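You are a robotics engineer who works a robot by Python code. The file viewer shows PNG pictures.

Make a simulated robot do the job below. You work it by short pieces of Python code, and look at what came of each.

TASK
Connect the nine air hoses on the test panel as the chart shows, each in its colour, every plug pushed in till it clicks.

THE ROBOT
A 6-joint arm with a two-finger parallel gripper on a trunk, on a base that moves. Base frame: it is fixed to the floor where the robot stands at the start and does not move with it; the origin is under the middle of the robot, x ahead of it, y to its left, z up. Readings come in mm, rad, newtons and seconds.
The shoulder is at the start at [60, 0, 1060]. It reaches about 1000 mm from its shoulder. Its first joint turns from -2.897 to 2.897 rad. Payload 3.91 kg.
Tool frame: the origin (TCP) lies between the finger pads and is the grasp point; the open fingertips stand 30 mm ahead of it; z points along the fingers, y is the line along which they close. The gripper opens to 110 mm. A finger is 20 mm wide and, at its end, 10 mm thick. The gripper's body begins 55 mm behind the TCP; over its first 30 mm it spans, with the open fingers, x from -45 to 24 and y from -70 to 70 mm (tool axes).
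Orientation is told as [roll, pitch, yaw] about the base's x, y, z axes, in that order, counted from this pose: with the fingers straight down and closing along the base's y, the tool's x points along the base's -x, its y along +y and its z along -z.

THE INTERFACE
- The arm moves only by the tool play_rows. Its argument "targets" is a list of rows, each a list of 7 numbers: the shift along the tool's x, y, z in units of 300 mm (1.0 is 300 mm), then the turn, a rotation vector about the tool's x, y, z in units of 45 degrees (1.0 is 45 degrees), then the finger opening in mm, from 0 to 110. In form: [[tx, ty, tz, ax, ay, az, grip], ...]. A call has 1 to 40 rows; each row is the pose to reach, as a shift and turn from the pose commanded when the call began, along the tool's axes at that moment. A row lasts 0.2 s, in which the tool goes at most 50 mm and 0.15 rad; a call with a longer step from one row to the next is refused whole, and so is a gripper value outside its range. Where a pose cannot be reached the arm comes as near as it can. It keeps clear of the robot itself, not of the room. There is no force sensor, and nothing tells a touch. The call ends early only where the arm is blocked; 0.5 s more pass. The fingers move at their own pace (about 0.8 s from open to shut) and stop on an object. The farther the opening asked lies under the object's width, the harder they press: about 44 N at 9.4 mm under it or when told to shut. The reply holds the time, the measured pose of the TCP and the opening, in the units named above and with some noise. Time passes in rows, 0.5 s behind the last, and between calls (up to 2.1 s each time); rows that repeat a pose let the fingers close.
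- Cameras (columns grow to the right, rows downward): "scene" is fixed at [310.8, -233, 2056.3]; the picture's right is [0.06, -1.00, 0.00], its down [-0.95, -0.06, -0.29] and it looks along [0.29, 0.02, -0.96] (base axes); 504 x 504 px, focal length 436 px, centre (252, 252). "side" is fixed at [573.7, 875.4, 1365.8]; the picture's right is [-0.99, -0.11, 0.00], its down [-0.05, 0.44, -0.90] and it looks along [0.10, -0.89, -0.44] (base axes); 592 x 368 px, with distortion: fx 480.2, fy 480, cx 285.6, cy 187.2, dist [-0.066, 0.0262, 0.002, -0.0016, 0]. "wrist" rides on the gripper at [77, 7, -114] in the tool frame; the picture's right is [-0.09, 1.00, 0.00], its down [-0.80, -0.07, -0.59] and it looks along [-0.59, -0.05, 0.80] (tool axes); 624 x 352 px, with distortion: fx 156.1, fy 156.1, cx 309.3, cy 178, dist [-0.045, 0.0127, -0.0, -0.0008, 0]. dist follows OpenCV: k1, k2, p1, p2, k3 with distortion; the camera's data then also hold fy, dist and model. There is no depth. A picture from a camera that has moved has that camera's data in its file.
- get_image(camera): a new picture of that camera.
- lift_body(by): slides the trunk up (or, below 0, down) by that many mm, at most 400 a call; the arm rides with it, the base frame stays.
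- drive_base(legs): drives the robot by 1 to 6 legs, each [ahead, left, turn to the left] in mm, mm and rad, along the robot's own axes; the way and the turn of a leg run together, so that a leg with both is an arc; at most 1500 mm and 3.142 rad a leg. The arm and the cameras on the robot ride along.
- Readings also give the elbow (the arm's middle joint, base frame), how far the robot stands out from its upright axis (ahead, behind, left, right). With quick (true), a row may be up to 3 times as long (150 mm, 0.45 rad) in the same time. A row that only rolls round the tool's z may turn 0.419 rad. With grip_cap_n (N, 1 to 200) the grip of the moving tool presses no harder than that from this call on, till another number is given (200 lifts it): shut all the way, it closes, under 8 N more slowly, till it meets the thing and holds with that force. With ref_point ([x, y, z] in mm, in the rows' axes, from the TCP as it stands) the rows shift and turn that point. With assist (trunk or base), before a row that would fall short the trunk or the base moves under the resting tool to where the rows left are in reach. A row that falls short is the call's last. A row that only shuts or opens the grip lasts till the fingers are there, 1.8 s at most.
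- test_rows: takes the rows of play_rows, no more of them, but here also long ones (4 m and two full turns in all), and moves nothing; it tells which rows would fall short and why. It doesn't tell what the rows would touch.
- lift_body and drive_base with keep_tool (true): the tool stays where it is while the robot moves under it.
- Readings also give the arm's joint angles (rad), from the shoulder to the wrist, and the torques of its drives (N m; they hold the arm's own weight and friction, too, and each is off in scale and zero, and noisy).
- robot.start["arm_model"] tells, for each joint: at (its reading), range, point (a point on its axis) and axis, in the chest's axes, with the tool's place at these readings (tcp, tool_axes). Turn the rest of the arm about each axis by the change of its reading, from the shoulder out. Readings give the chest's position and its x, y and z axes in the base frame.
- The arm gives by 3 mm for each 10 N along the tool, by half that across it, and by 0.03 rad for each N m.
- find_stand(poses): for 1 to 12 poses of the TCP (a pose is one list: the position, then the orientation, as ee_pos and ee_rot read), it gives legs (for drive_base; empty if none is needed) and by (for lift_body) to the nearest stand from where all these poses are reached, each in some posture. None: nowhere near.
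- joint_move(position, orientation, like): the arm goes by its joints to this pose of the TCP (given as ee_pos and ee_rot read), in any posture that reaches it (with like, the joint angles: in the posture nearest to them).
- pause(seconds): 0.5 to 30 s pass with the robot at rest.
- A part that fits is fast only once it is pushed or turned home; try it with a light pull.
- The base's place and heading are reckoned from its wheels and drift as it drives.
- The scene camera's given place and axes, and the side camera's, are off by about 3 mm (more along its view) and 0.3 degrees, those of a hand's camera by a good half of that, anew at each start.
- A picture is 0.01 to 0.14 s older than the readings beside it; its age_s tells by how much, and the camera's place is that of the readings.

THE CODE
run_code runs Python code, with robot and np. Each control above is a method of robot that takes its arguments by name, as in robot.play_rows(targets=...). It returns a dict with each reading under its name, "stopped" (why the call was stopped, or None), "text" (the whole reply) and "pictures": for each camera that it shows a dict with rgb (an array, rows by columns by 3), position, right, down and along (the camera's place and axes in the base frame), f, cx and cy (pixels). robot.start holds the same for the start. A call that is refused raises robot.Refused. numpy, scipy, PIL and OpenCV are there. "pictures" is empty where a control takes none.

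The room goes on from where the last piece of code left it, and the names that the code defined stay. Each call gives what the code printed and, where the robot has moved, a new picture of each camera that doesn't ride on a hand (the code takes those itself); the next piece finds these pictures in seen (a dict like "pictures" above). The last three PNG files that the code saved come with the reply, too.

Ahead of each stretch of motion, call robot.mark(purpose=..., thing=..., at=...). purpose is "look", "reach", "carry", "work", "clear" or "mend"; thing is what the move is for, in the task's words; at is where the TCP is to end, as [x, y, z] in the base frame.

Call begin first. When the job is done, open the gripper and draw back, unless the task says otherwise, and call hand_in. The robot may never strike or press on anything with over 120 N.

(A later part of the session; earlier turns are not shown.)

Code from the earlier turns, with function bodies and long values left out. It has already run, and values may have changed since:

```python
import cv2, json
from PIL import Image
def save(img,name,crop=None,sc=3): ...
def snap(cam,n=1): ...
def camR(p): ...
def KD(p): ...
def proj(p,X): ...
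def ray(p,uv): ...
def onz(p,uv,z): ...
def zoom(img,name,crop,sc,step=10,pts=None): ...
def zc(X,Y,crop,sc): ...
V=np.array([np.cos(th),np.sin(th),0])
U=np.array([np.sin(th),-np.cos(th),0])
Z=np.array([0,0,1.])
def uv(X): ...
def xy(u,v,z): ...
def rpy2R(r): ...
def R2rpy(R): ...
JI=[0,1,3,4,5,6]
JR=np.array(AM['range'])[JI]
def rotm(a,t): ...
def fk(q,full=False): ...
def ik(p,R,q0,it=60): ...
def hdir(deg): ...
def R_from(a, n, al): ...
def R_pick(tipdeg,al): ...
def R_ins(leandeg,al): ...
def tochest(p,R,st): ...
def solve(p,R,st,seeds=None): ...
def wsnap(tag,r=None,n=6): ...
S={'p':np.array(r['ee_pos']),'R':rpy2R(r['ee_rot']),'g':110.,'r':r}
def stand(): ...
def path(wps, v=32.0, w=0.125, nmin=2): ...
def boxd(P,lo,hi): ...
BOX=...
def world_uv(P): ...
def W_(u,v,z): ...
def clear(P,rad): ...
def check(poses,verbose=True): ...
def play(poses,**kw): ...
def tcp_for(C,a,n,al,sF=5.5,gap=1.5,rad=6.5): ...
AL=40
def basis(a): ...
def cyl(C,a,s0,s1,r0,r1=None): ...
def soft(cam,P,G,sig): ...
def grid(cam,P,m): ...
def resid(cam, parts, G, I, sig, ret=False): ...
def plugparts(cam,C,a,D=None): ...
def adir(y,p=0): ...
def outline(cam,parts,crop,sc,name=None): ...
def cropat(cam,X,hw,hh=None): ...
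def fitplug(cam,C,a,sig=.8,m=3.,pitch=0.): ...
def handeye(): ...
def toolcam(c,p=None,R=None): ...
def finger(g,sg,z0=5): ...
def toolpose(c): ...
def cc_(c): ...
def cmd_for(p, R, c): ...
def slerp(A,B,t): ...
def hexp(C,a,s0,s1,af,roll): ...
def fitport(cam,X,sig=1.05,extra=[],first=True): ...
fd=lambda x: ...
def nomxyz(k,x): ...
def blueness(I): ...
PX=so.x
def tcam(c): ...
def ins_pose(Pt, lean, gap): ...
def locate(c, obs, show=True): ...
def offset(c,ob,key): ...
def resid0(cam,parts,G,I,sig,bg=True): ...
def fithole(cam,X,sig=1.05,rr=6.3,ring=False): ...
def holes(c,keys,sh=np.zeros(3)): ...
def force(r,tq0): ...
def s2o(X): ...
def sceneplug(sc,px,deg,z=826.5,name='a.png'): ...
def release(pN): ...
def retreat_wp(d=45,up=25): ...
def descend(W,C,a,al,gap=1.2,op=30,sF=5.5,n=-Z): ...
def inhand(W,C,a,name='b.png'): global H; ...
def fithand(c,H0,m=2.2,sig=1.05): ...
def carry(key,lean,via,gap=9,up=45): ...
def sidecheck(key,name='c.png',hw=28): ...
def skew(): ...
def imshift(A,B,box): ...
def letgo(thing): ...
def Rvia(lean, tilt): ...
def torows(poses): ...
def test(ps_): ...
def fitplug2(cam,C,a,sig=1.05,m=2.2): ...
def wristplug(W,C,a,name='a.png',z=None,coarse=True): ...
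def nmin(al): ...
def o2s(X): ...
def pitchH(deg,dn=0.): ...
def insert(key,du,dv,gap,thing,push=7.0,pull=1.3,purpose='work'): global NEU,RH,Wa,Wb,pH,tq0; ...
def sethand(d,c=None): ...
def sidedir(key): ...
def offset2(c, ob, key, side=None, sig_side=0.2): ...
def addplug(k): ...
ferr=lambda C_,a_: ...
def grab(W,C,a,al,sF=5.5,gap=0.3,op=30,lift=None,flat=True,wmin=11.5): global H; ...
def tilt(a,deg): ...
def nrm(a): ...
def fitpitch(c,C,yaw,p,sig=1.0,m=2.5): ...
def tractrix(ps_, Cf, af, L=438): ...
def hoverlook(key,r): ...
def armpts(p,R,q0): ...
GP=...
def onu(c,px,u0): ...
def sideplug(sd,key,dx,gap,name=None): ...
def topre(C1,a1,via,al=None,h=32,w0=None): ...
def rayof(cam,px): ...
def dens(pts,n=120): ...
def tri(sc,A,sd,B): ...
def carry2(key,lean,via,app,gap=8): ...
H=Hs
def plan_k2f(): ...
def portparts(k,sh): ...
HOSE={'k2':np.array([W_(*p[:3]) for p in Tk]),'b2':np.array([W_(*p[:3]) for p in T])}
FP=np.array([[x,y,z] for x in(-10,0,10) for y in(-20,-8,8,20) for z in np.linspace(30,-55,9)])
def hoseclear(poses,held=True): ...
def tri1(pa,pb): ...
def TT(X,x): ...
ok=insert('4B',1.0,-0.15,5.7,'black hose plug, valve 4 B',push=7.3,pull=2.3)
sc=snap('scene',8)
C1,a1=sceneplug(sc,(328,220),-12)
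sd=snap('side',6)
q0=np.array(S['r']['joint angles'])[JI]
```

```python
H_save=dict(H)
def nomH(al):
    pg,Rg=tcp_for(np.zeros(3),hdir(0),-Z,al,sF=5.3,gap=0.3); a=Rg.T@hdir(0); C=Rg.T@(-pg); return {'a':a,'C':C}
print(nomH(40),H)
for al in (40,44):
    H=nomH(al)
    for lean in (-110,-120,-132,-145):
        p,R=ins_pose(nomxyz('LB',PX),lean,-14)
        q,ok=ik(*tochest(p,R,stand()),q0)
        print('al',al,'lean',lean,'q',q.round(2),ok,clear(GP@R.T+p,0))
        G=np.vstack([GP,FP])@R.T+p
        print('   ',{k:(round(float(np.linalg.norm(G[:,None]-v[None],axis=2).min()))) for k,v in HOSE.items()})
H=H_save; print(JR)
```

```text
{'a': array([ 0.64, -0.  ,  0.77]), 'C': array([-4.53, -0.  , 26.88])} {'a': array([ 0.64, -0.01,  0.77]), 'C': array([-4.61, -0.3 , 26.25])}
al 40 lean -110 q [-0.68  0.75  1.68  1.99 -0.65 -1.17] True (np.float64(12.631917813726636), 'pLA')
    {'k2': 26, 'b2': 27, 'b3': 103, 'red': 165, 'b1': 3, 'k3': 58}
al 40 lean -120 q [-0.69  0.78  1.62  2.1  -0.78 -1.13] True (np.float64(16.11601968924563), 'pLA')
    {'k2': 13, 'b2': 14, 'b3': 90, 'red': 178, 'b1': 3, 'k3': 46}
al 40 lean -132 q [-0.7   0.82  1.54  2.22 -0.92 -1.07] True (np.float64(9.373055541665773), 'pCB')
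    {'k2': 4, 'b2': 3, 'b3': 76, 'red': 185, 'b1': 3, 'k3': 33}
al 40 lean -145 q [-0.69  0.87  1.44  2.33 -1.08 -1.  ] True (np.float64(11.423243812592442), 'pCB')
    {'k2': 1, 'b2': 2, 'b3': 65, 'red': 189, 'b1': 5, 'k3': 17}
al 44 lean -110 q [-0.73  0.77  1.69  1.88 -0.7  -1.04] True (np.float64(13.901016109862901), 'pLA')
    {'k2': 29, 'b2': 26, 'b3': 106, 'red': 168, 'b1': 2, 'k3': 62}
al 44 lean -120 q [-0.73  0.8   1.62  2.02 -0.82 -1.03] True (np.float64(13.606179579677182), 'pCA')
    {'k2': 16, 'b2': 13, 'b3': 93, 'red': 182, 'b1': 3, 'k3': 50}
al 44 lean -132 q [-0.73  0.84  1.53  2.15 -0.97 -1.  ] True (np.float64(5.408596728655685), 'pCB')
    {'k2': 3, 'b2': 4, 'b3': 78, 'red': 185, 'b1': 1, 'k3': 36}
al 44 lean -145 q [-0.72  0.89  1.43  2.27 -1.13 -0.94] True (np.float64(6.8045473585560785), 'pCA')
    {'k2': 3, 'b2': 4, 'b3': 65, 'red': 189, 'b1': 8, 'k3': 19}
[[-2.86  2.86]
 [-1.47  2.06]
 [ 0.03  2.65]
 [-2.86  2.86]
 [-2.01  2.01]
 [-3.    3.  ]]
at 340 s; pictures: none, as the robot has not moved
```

```python
AL=42
w0=retreat_wp(25,50); print(world_uv(S['p']),world_uv(w0[0]))
ps_,pg,ok=topre(C1,a1,[(W_(385,245,1015),.12),(W_(500,295,1000),.6)],al=AL,w0=w0)
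hoseclear(ps_[3:],held=False)
print([world_uv(p)[0].round().tolist() for p,_,_ in ps_])
```

```text
[[331.78 246.31 909.67]] [[347.32 242.37 978.85]]
rows 18 clear (30.3, 'hand', 'pVP', 0) jointmargin 0.45 maxdq 0.14 min|q5| 0.99 q [-0.08  1.47  0.49 -0.81  1.49 -1.13]
every row is in reach
('k2', 'hand') (169, 0, [232.0, 154.0, 889.0])
('k2', 'arm') (182, 14, [234.0, 118.0, 916.0])
('b2', 'hand') (188, 0, [188.0, 209.0, 886.0])
('b2', 'arm') (209, 14, [178.0, 234.0, 896.0])
('b3', 'hand') (179, 0, [173.0, 193.0, 951.0])
('b3', 'arm') (206, 14, [173.0, 193.0, 951.0])
('red', 'hand') (33, 0, [376.0, 236.0, 949.0])
('red', 'arm') (14, 14, [397.0, 277.0, 935.0])
('b1', 'hand') (123, 0, [352.0, 140.0, 890.0])
('b1', 'arm') (119, 14, [352.0, 140.0, 890.0])
('k3', 'hand') (123, 0, [224.0, 203.0, 976.0])
('k3', 'arm') (149, 14, [225.0, 193.0, 977.0])
[[333.0, 245.0, 928.0], [340.0, 244.0, 958.0], [352.0, 242.0, 987.0], [373.0, 243.0, 1009.0], [395.0, 248.0, 1015.0], [414.0, 256.0, 1014.0], [433.0, 263.0, 1012.0], [452.0, 272.0, 1010.0], [470.0, 280.0, 1006.0], [489.0, 289.0, 1002.0], [508.0, 299.0, 998.0], [532.0, 312.0, 988.0], [557.0, 325.0, 975.0], [579.0, 336.0, 958.0], [594.0, 344.0, 938.0], [597.0, 346.0, 913.0], [597.0, 346.0, 889.0], [597.0, 346.0, 878.0]]
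at 340 s; pictures: scene, side
```

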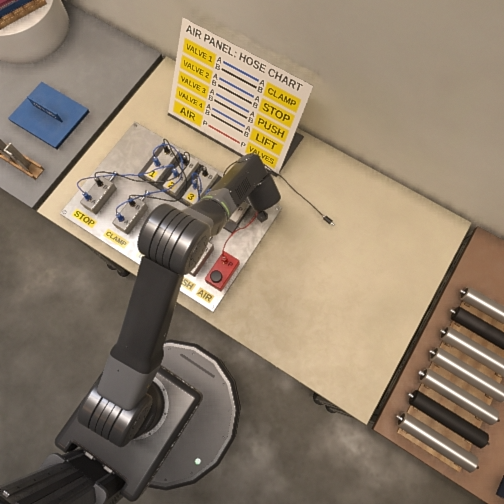

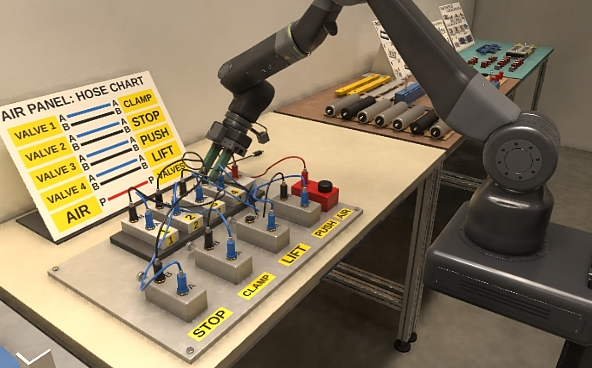

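```python
robot.mark(purpose='reach',thing='last black hose, free plug',at=pg.round().tolist())
r=play(ps_); W=wsnap('k4 pre2',r)
sc=snap('scene',6)
C2,a2=wristplug(W,C1,a1)
Image.fromarray(cv2.resize(W['rgb'],None,fx=2.5,fy=2.5,interpolation=cv2.INTER_CUBIC)).save('b.png')
sd=snap('side',6); Image.fromarray(zoom(sd['rgb'],None,(130,100,340,240),7)).save('c.png')
```

```text
t 343.7 stop None err [-0.49 -0.99 -1.31] mrad [ 1.  2. -1.] grip 30.2 chest z 1059.4
wrist plug [625.42 342.3  824.4 ] moved [-0.3  -1.61  0.  ] dir -8.6 (was -9.1) e 14.5
cam-cmd [-0.14 -1.29  0.67] ee-cmd [-0.49 -0.99 -1.31]
at 344 s; pictures: scene, side, a.png, b.png, c.png
```

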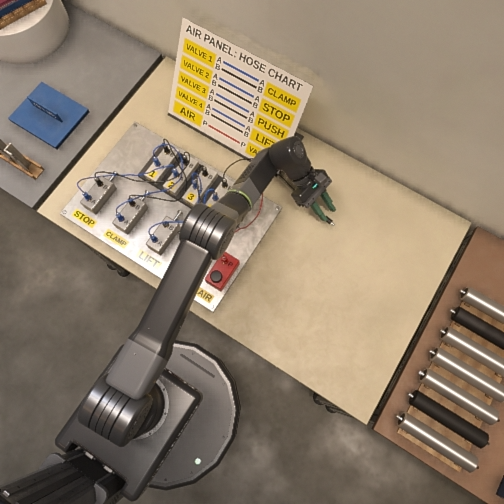

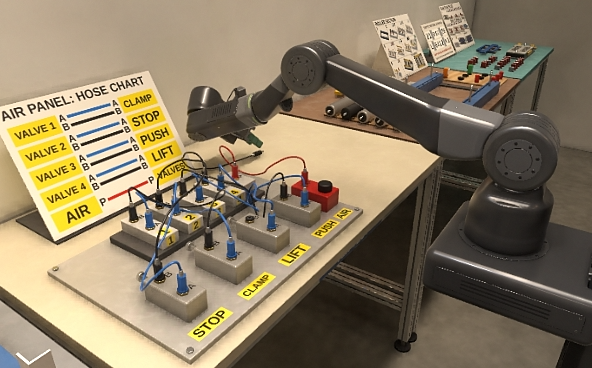

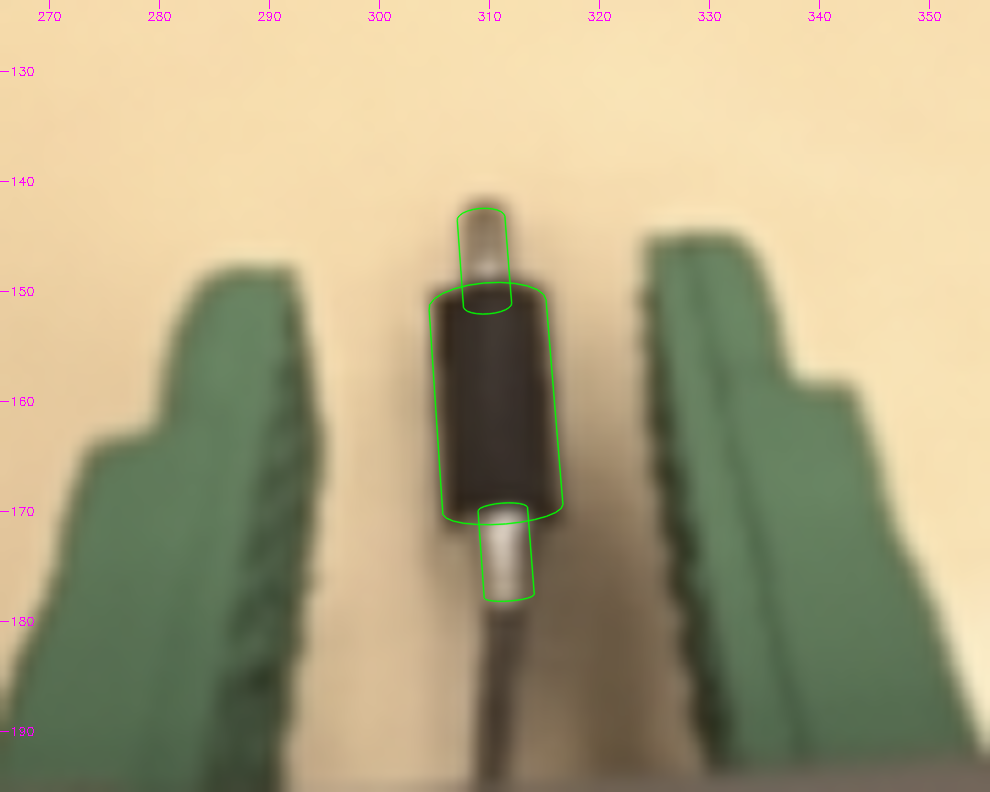

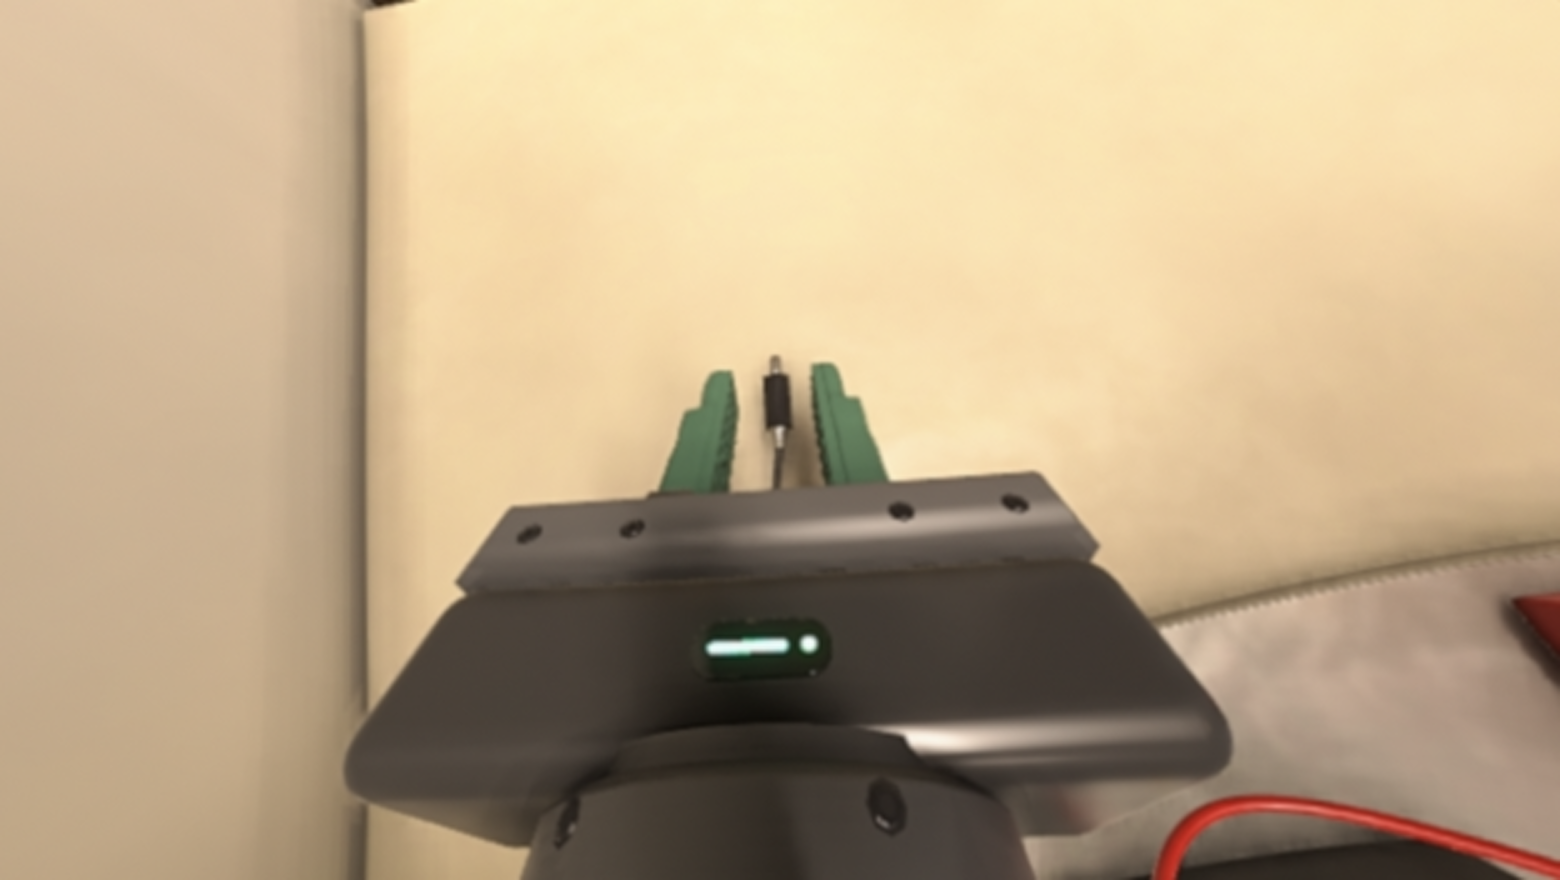

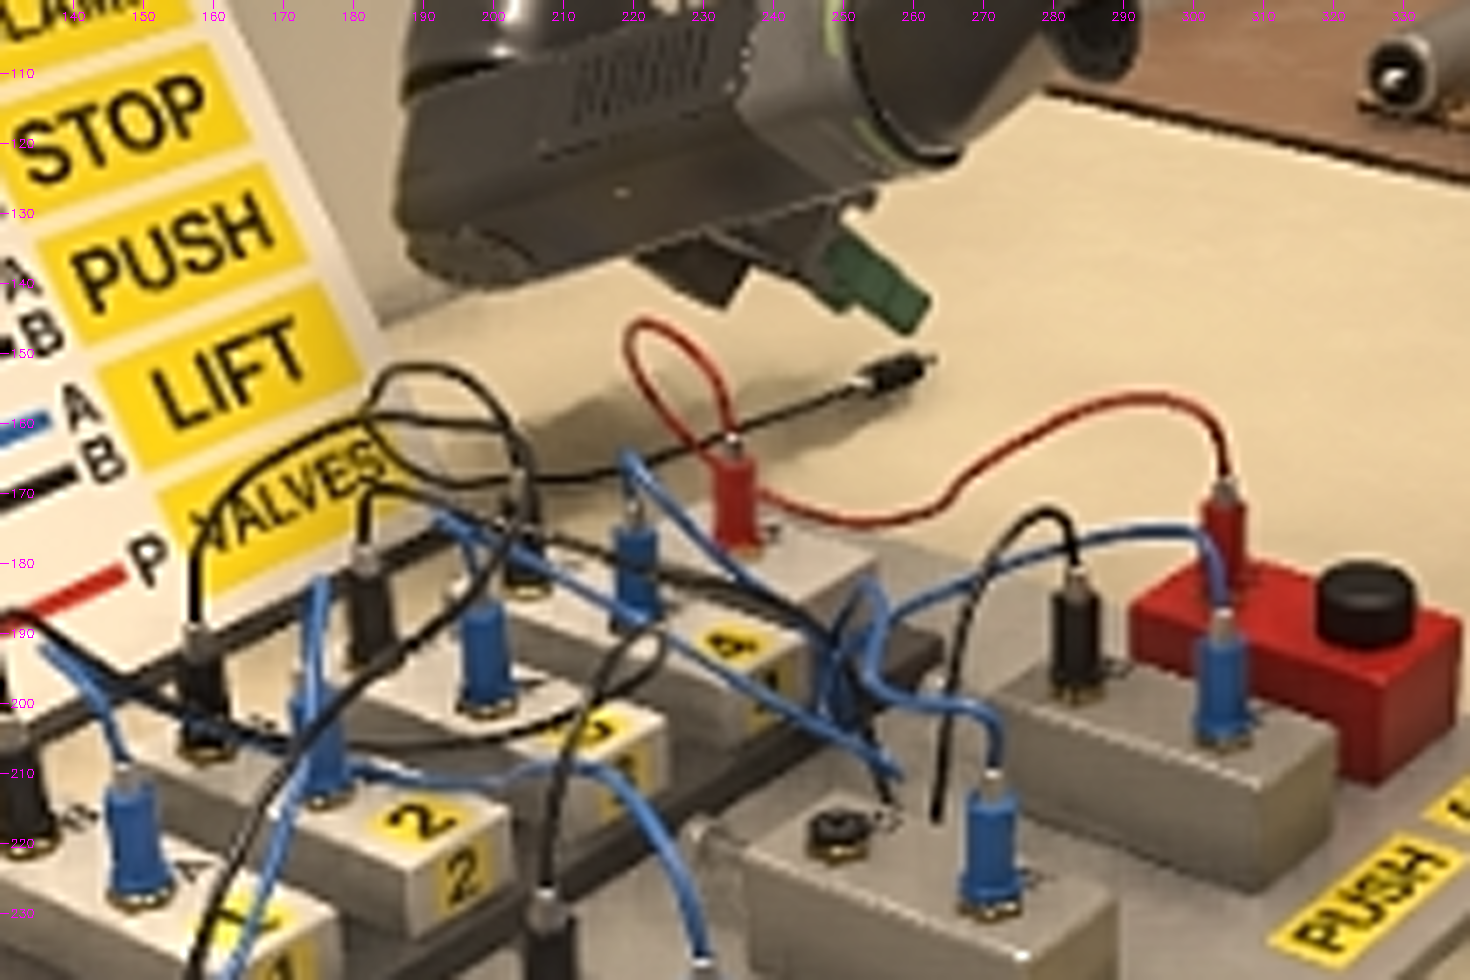

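```python
f1,f2=grab(W,C2,a2,AL,sF=5.3,gap=0.3,op=30,lift=Z*55-V*10-U*5)
print(f1,f2)
sd=snap('side',6); Image.fromarray(zoom(sd['rgb'],None,(130,80,340,220),7)).save('c.png')
```

```text
rows 3 clear (20.4, 'arm', 'pVP', 2) jointmargin 0.47 maxdq 0.03 min|q5| 1.43 q [-0.06  1.5   0.51 -0.82  1.43 -1.1 ]
t 344.7 stop None err [-1.06 -0.26  1.07] mrad [ 2.  3. -0.] grip 30.2 chest z 1059.4
t 345.5 stop None err [ 0.24 -1.36  0.67] mrad [ 3.  6. -1.] grip 14.1 chest z 1059.4
n raw 21.4 min 20.2 s 17.0 [0.06, -45.18, -0.05, -10.11, -1.39, 0.38, -0.03]
t 346.8 stop None err [-0.92 -0.77 -1.13] mrad [ 3.  6. -1.] grip 14.1 chest z 1059.4
tip fit closed (array([ 0.17, -1.41]), np.float64(8.185894011680574)) lifted (array([ 0.08, -1.48]), np.float64(8.890140430897867))
[ 0.17 -1.41] [ 0.08 -1.48]
at 347 s; pictures: scene, side, a.png, c.png
```

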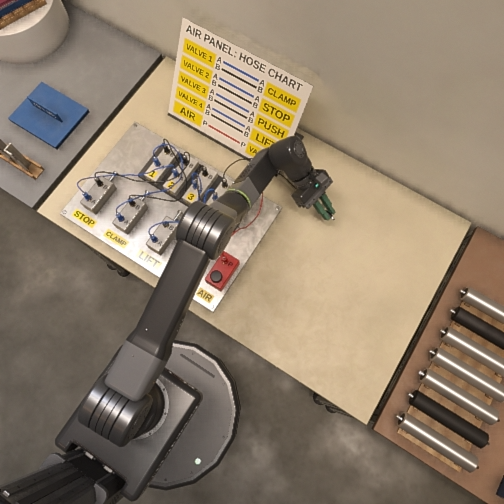

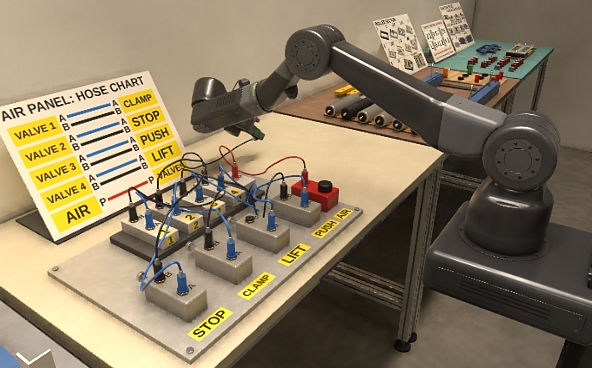

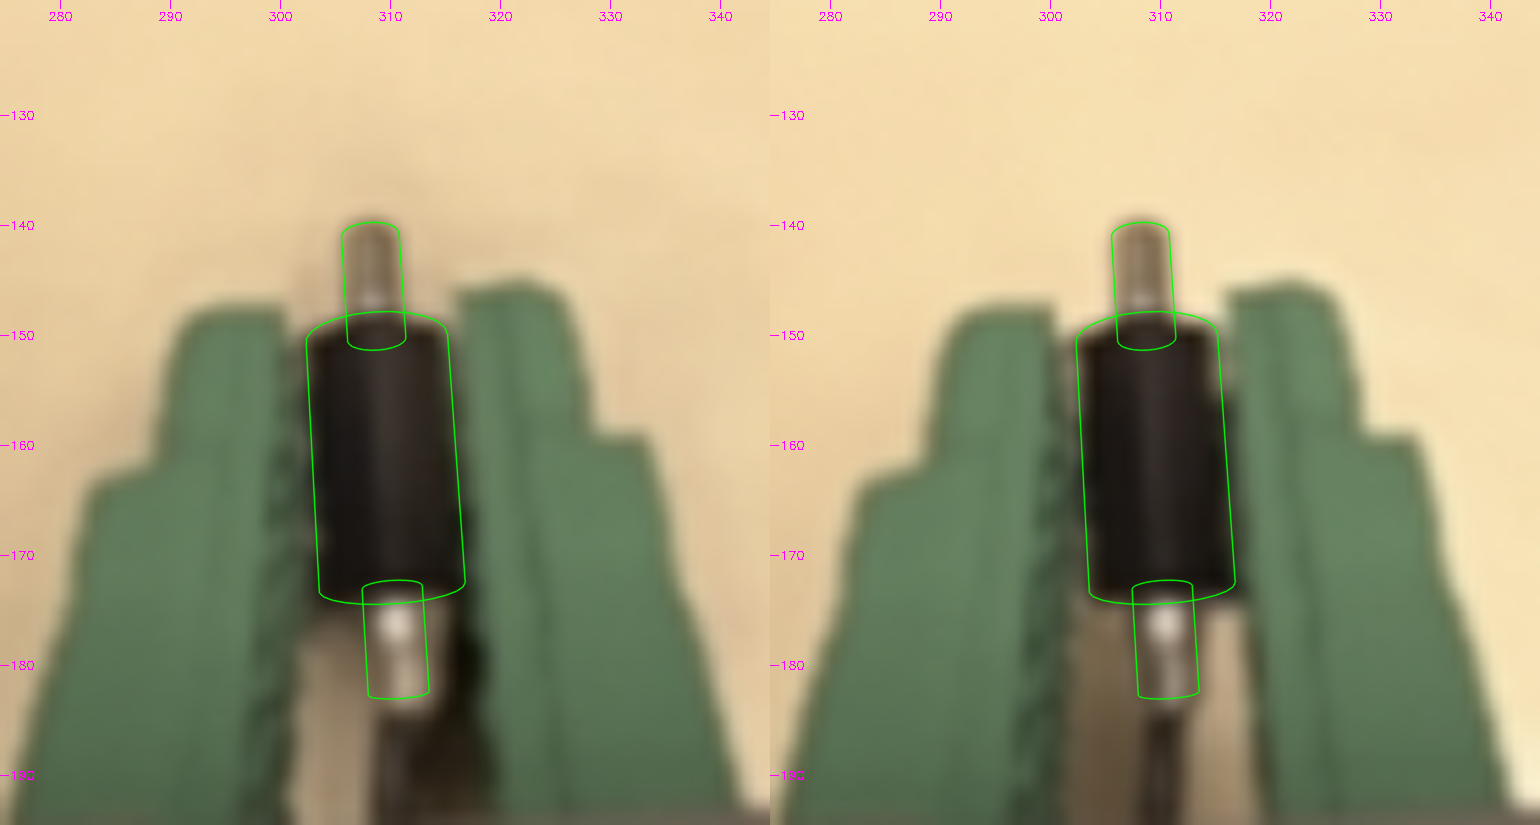

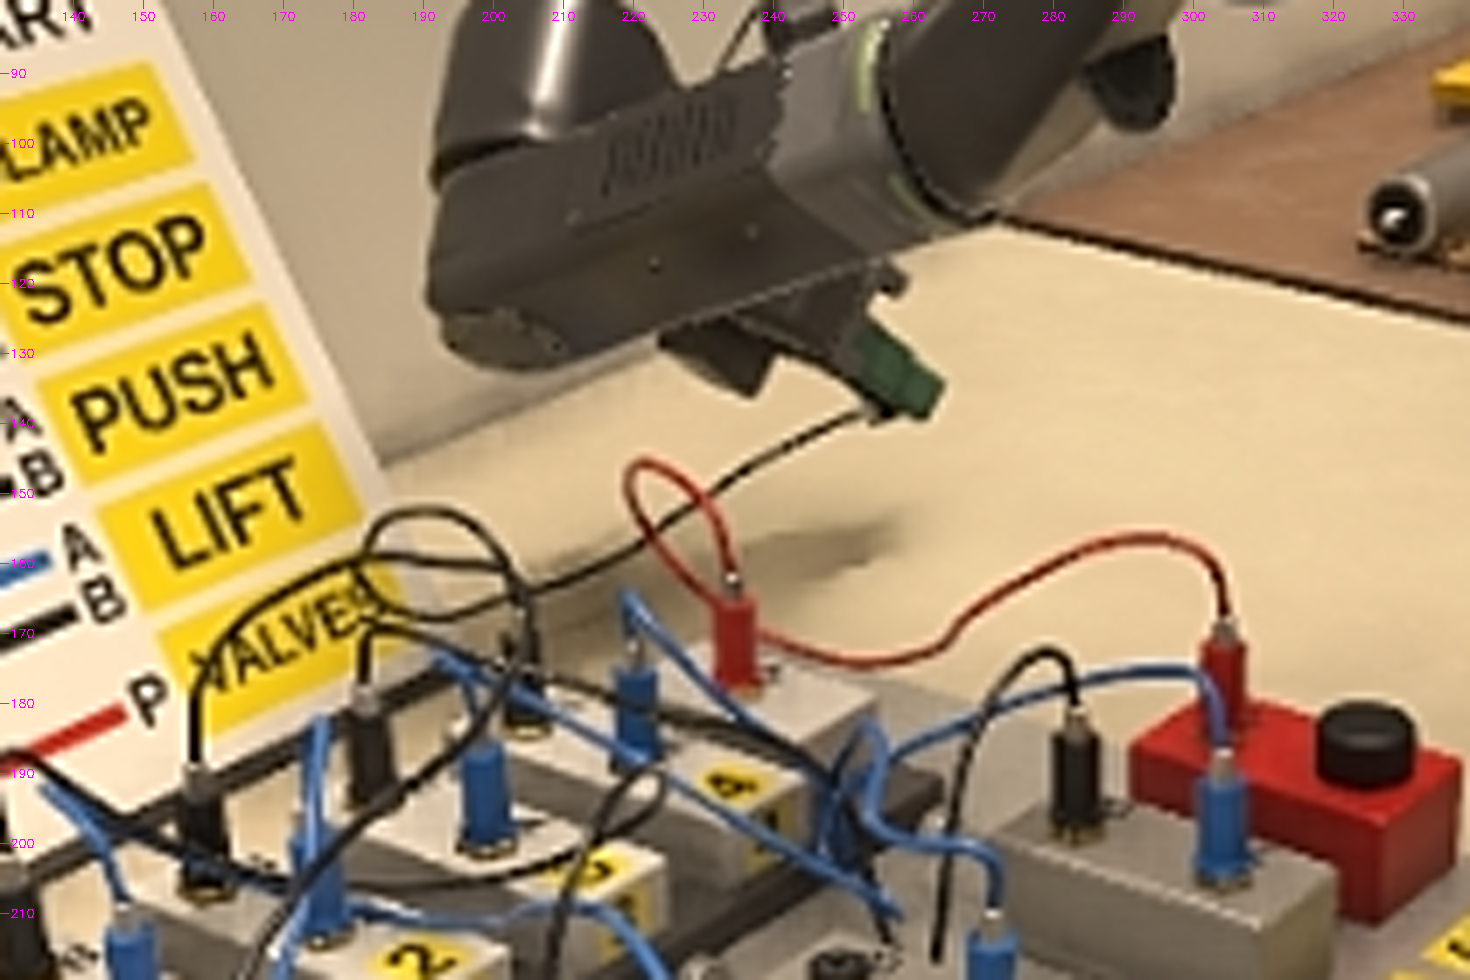

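```python
sethand((f1+f2)/2); H['C']=H['C']-H['a']*0.6
lean=-127
via=[(W_(560,295,1070),Rvia(-14,24)),(W_(470,215,1190),Rvia(-42,-6)),(W_(360,115,1195),Rvia(-85,-26)),(W_(250,55,1110),Rvia(-115,-39))]
ps_,pi_,t=carry2('LB',lean,via,[(-12,11,70),(-11,10,24),(-4,3,5)])
hoseclear(ps_[:-4])
top=W_(311,252,945)
for p,R,g in ps_:
    rear=p+R@(H['C']-H['a']*22); tip=p+R@(H['C']+H['a']*23)
    print(world_uv(tip)[0].round().tolist(), round(np.linalg.norm(rear-top)), end=' | ')
```

```text
tip y -0.07 rear y -0.45 skew 0.5 deg {'a': array([0.67, 0.01, 0.74]), 'C': array([-5.54, -0.24, 25.9 ])}
rows 31 clear (25.3, 'hand', 'pCB', 30) jointmargin 0.36 maxdq 0.29 min|q5| 0.83 q [-0.86  0.81  1.85 -1.13  0.83  2.45]
every row is in reach
('k2', 'hand') (41, 26, [184.0, 81.0, 954.0])
('k2', 'arm') (143, 26, [167.0, 73.0, 959.0])
('b2', 'hand') (78, 26, [142.0, 68.0, 942.0])
('b2', 'arm') (135, 26, [122.0, 24.0, 950.0])
('b3', 'hand') (105, 26, [143.0, 154.0, 965.0])
('b3', 'arm') (189, 26, [138.0, 150.0, 964.0])
('red', 'hand') (101, 0, [414.0, 292.0, 905.0])
('red', 'arm') (55, 0, [384.0, 259.0, 946.0])
('b1', 'hand') (56, 26, [242.0, 44.0, 931.0])
('b1', 'arm') (154, 26, [229.0, 7.0, 936.0])
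('k3', 'hand') (52, 26, [188.0, 124.0, 981.0])
('k3', 'arm') (132, 26, [123.0, 86.0, 986.0])
[637.0, 326.0, 897.0] 297 | [630.0, 321.0, 925.0] 286 | [622.0, 315.0, 953.0] 277 | [612.0, 308.0, 980.0] 270 | [600.0, 299.0, 1006.0] 265 | [587.0, 290.0, 1032.0] 263 | [572.0, 279.0, 1056.0] 263 | [555.0, 267.0, 1080.0] 265 | [537.0, 254.0, 1103.0] 269 | [516.0, 240.0, 1124.0] 275 | [495.0, 226.0, 1140.0] 279 | [475.0, 212.0, 1147.0] 279 | [458.0, 199.0, 1148.0] 276 | [442.0, 185.0, 1149.0] 274 | [426.0, 171.0, 1150.0] 273 | [410.0, 157.0, 1151.0] 274 | [393.0, 144.0, 1152.0] 276 | [374.0, 133.0, 1152.0] 278 | [354.0, 123.0, 1152.0] 280 | [331.0, 111.0, 1144.0] 277 | [308.0, 99.0, 1129.0] 271 | [288.0, 89.0, 1111.0] 264 | [270.0, 79.0, 1090.0] 258 | [256.0, 71.0, 1066.0] 250 | [244.0, 68.0, 1039.0] 239 | [233.0, 67.0, 1010.0] 228 | [226.0, 68.0, 980.0] 218 | [225.0, 68.0, 948.0] 209 | [225.0, 67.0, 917.0] 205 | [231.0, 61.0, 894.0] 207 | [237.0, 57.0, 886.0] 210 |
at 347 s; pictures: scene, side
```

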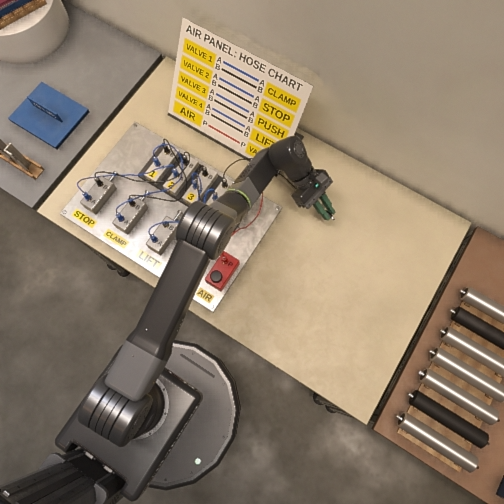

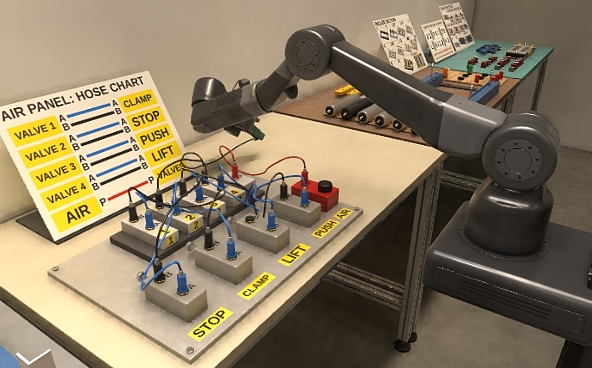

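```python
via=[(W_(565,298,1090),Rvia(-14,24)),(W_(472,218,1218),Rvia(-42,-6)),(W_(358,113,1215),Rvia(-85,-26)),(W_(250,55,1115),Rvia(-115,-39))]
ps_,pi_,t=carry2('LB',lean,via,[(-12,11,70),(-11,10,24),(-4,3,5)])
if t.startswith('every row is in reach'):
    robot.mark(purpose='carry',thing='black hose plug to LIFT B',at=pi_.round().tolist())
    r=play(ps_); W,sd=hoverlook('LB',r)
    Image.fromarray(zoom(sd['rgb'],None,(130,110,340,250),7)).save('a.png')
```

```text
rows 32 clear (25.3, 'hand', 'pCB', 31) jointmargin 0.28 maxdq 0.28 min|q5| 0.83 q [-0.86  0.81  1.85 -1.13  0.83  2.45]
every row is in reach
t 353.7 stop None err [-0.23  1.41  0.  ] mrad [0. 1. 4.] grip 14.1 chest z 1059.8
at 354 s; pictures: scene, side, b.png, c.png, a.png
```

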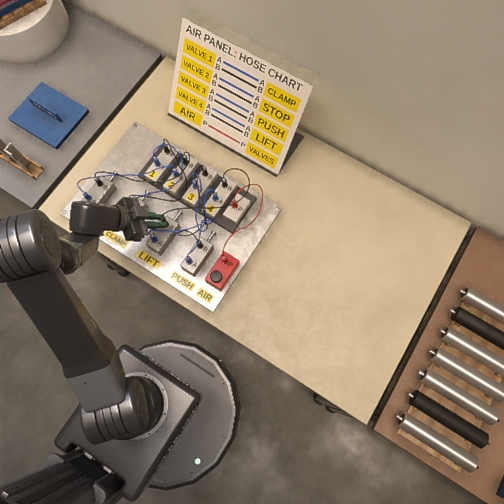

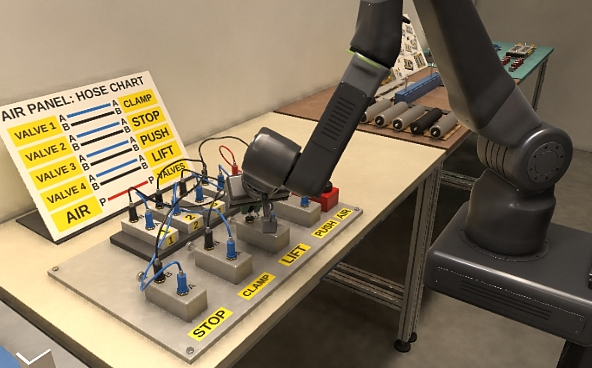

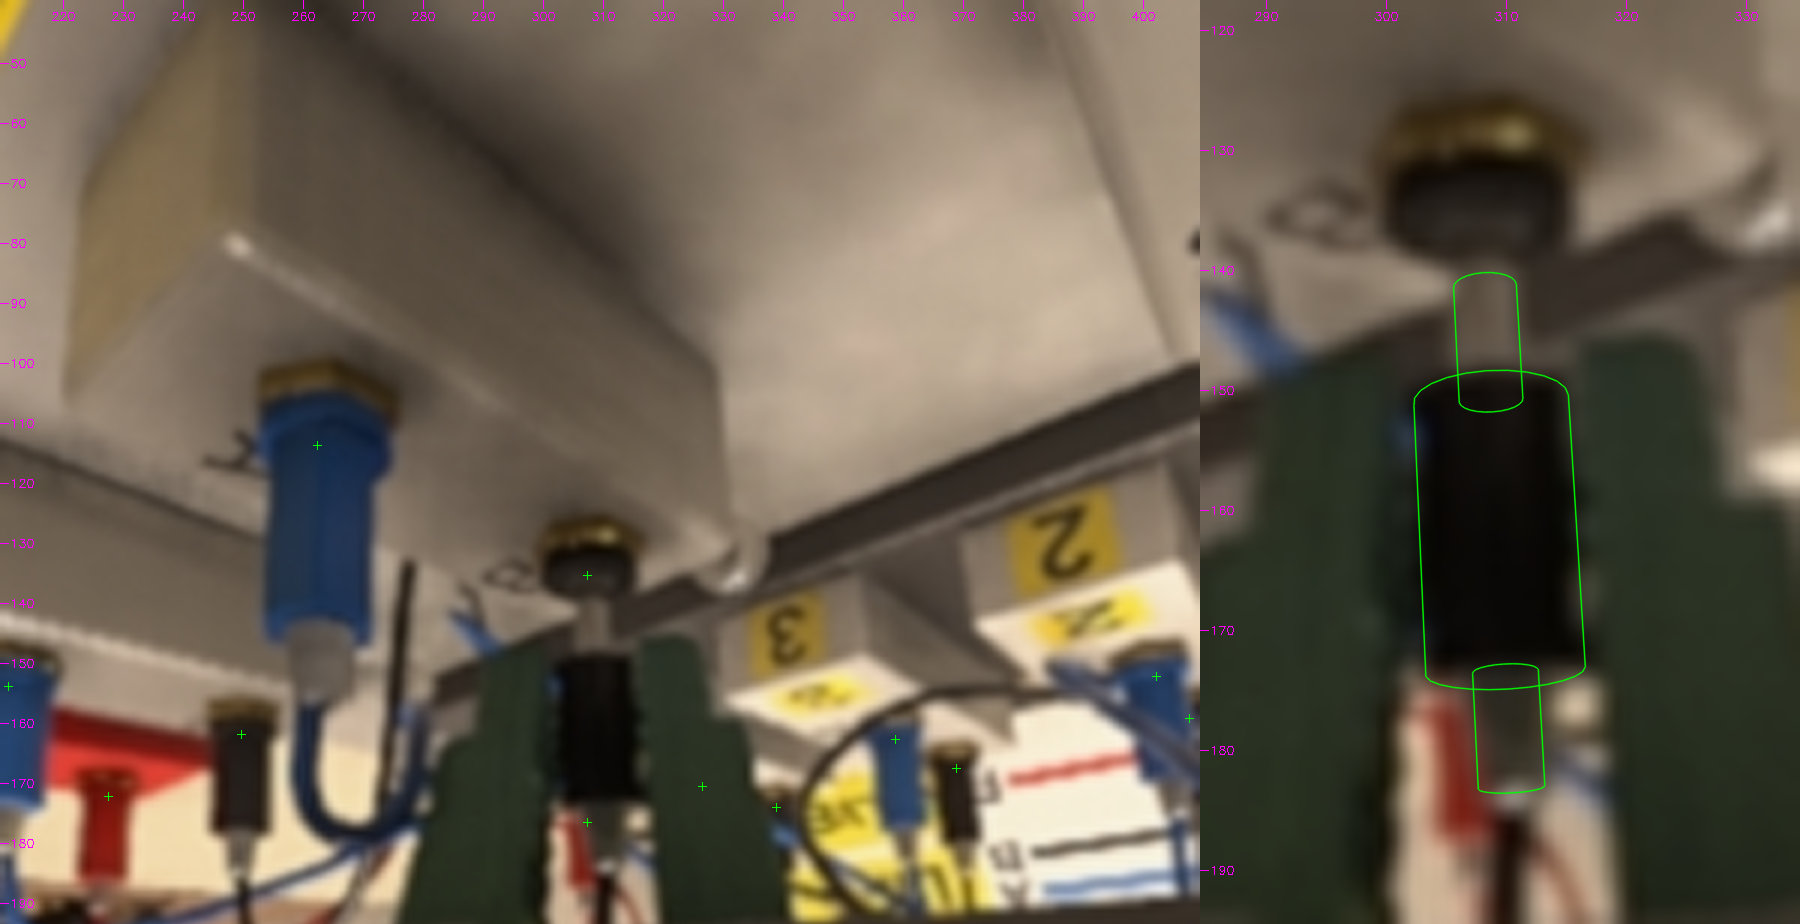

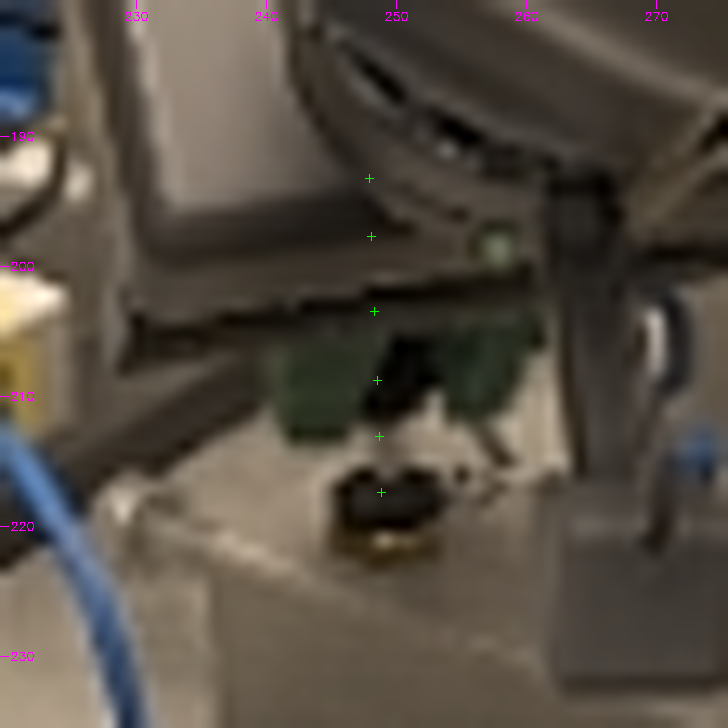

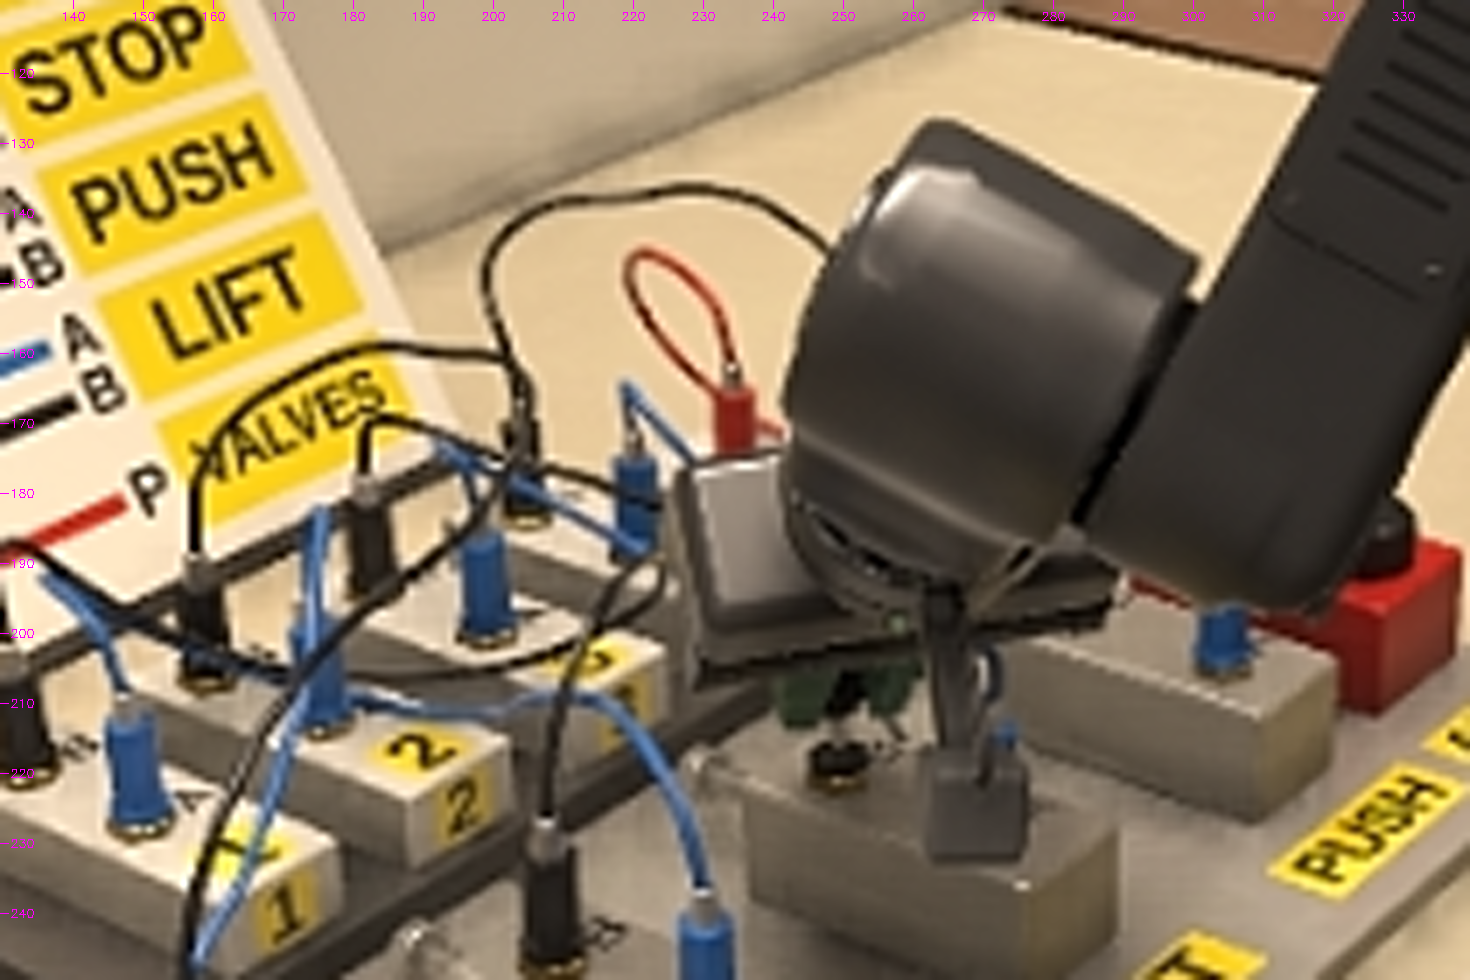

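```python
Wz=wsnap('LB hover2',S['r'],8)
def enh(im,g=0.6): return (255*(im/255.)**g).astype(np.uint8)
ob={'LB':((307.6,136.0),.3),'LA':((263.5,114.0),.7),'PB':((249.8,161.7),.8),'3A':((358.8,162.6),.8)}
a_=zoom(enh(Wz['rgb']),None,(292,120,324,156),24,pts=[ob['LB'][0]])
b_=zoom(enh(Wz['rgb']),None,(247,96,279,132),24,pts=[ob['LA'][0]])
Image.fromarray(np.hstack([a_,b_])).save('a.png')
sd=snap('side',12); Image.fromarray(zoom(enh(sd['rgb']),None,(238,202,262,226),36)).save('c.png')
d=offset2(Wz,ob,'LB'); print(sidedir('LB'))
```

```text
x [ 0.46 -0.33  0.62 -1.72  0.25  0.44  0.  ] res [ 0.2 -0.4 -0.8  0.5  0.3  0.6  0.2  0.5] 0.0
port - tip: u -0.37 v -0.95 z -5.90  side px 0.24
(array([-0.98, -0.19,  0.  ]), np.float64(0.4945005566755582))
at 354 s; pictures: a.png, c.png
```

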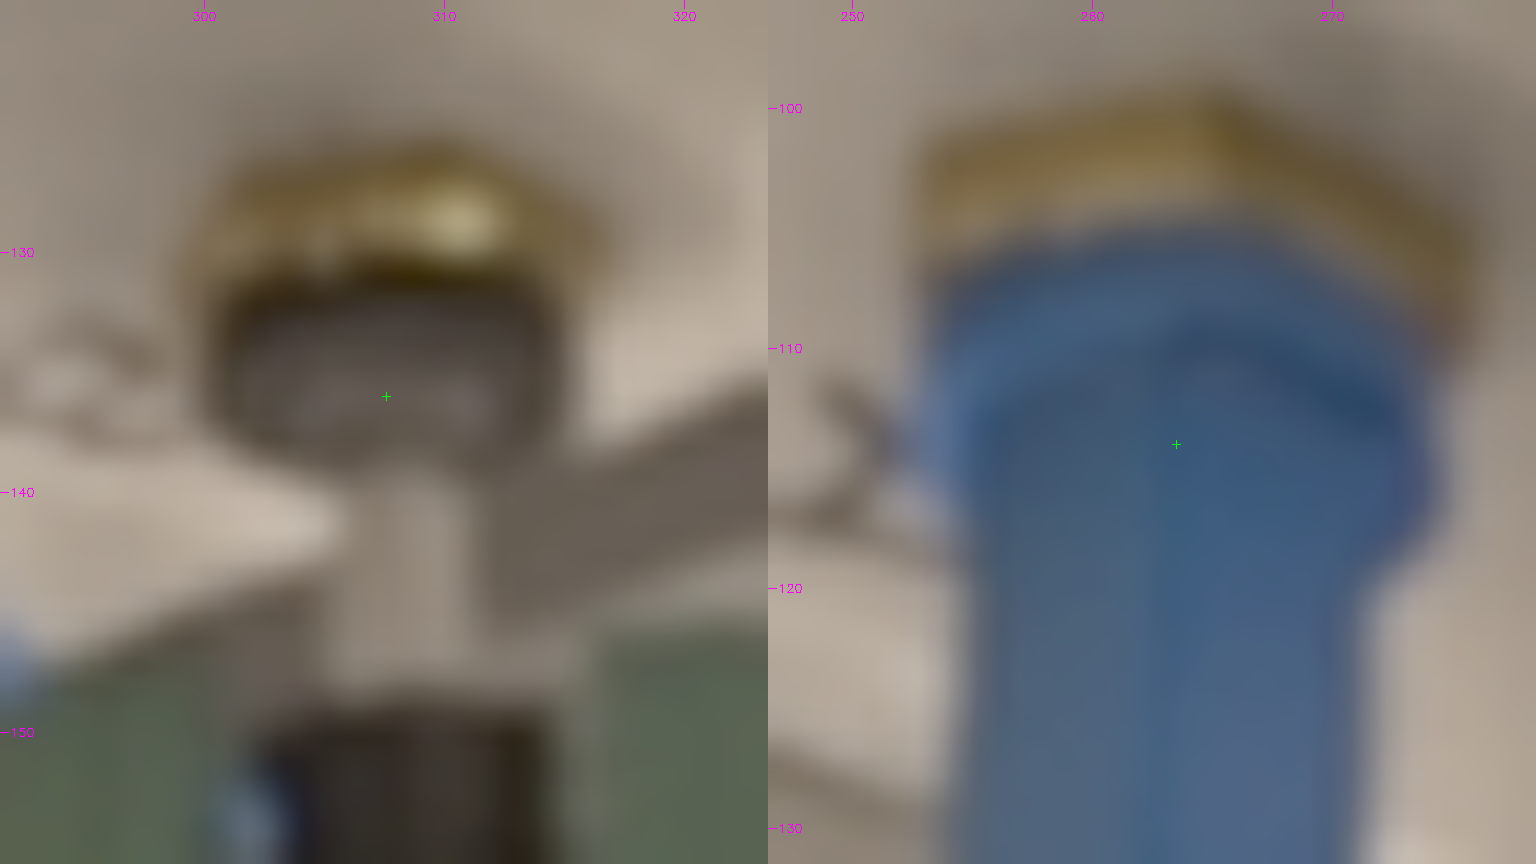

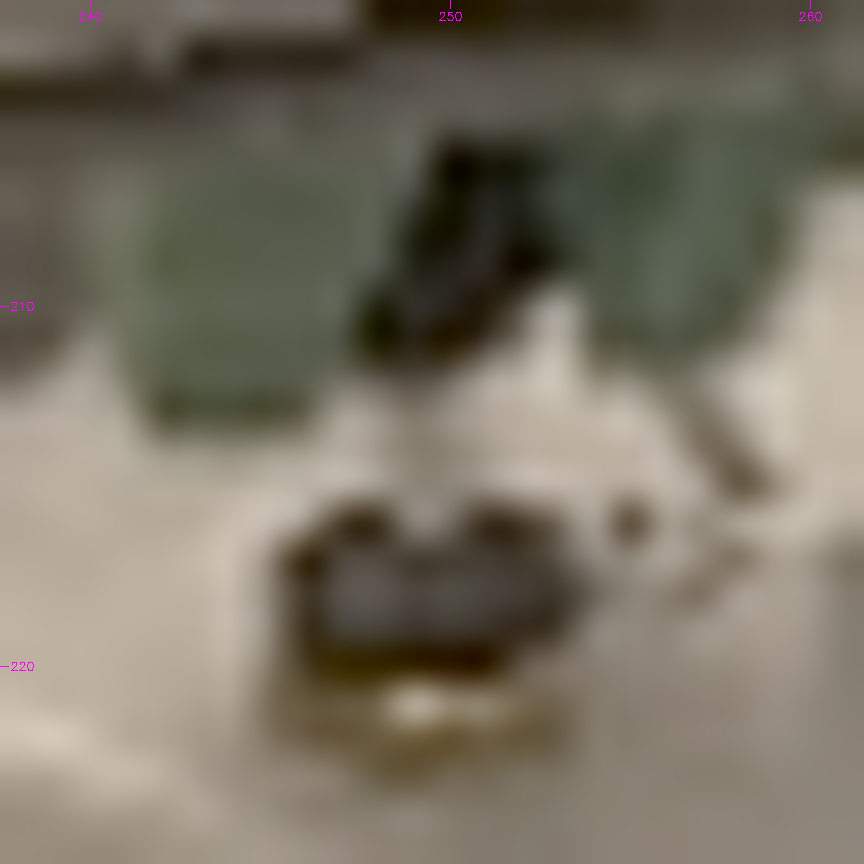

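```python
ob['LB']=((307.6,136.3),.3); d=offset2(Wz,ob,'LB',side=0.1)
ok=insert('LB',float(d@U),float(d@V),float(-d[2]),'black hose plug, LIFT B',push=7.3,pull=2.3); print(ok)
```

```text
x [ 0.56 -0.43  0.75 -1.59  0.53  0.53 -0.15] res [ 0.4 -0.7 -0.6  0.9  0.4  0.7  0.2  0.7] 0.5
port - tip: u -0.24 v -0.70 z -5.79  side px 0.19
t 354.7 stop None err [ 0.57 -0.54  1.39] mrad [-8. -1. -4.] grip 14.1 chest z 1059.8
entering 9.3 N give 1.4
t 355.5 stop None err [ 0.07 -0.24  6.79] mrad [-15. -10.  -3.] grip 14.1 chest z 1059.6
push 33.0 N give 6.8 [-1.69, -12.77, -0.05, 1.23, 1.52, -2.49, -0.07]
t 356.1 stop None err [ 0.37 -0.54 -2.1 ] mrad [-5. -2.  0.] grip 14.1 chest z 1059.4
pull 0.6 N give -2.1 [-0.58, -28.14, -0.09, -3.33, -0.23, 0.35, 0.01] port shift px (0.0, -0.12, 0.99)
True
at 356 s; pictures: scene, side, a.png, c.png
```

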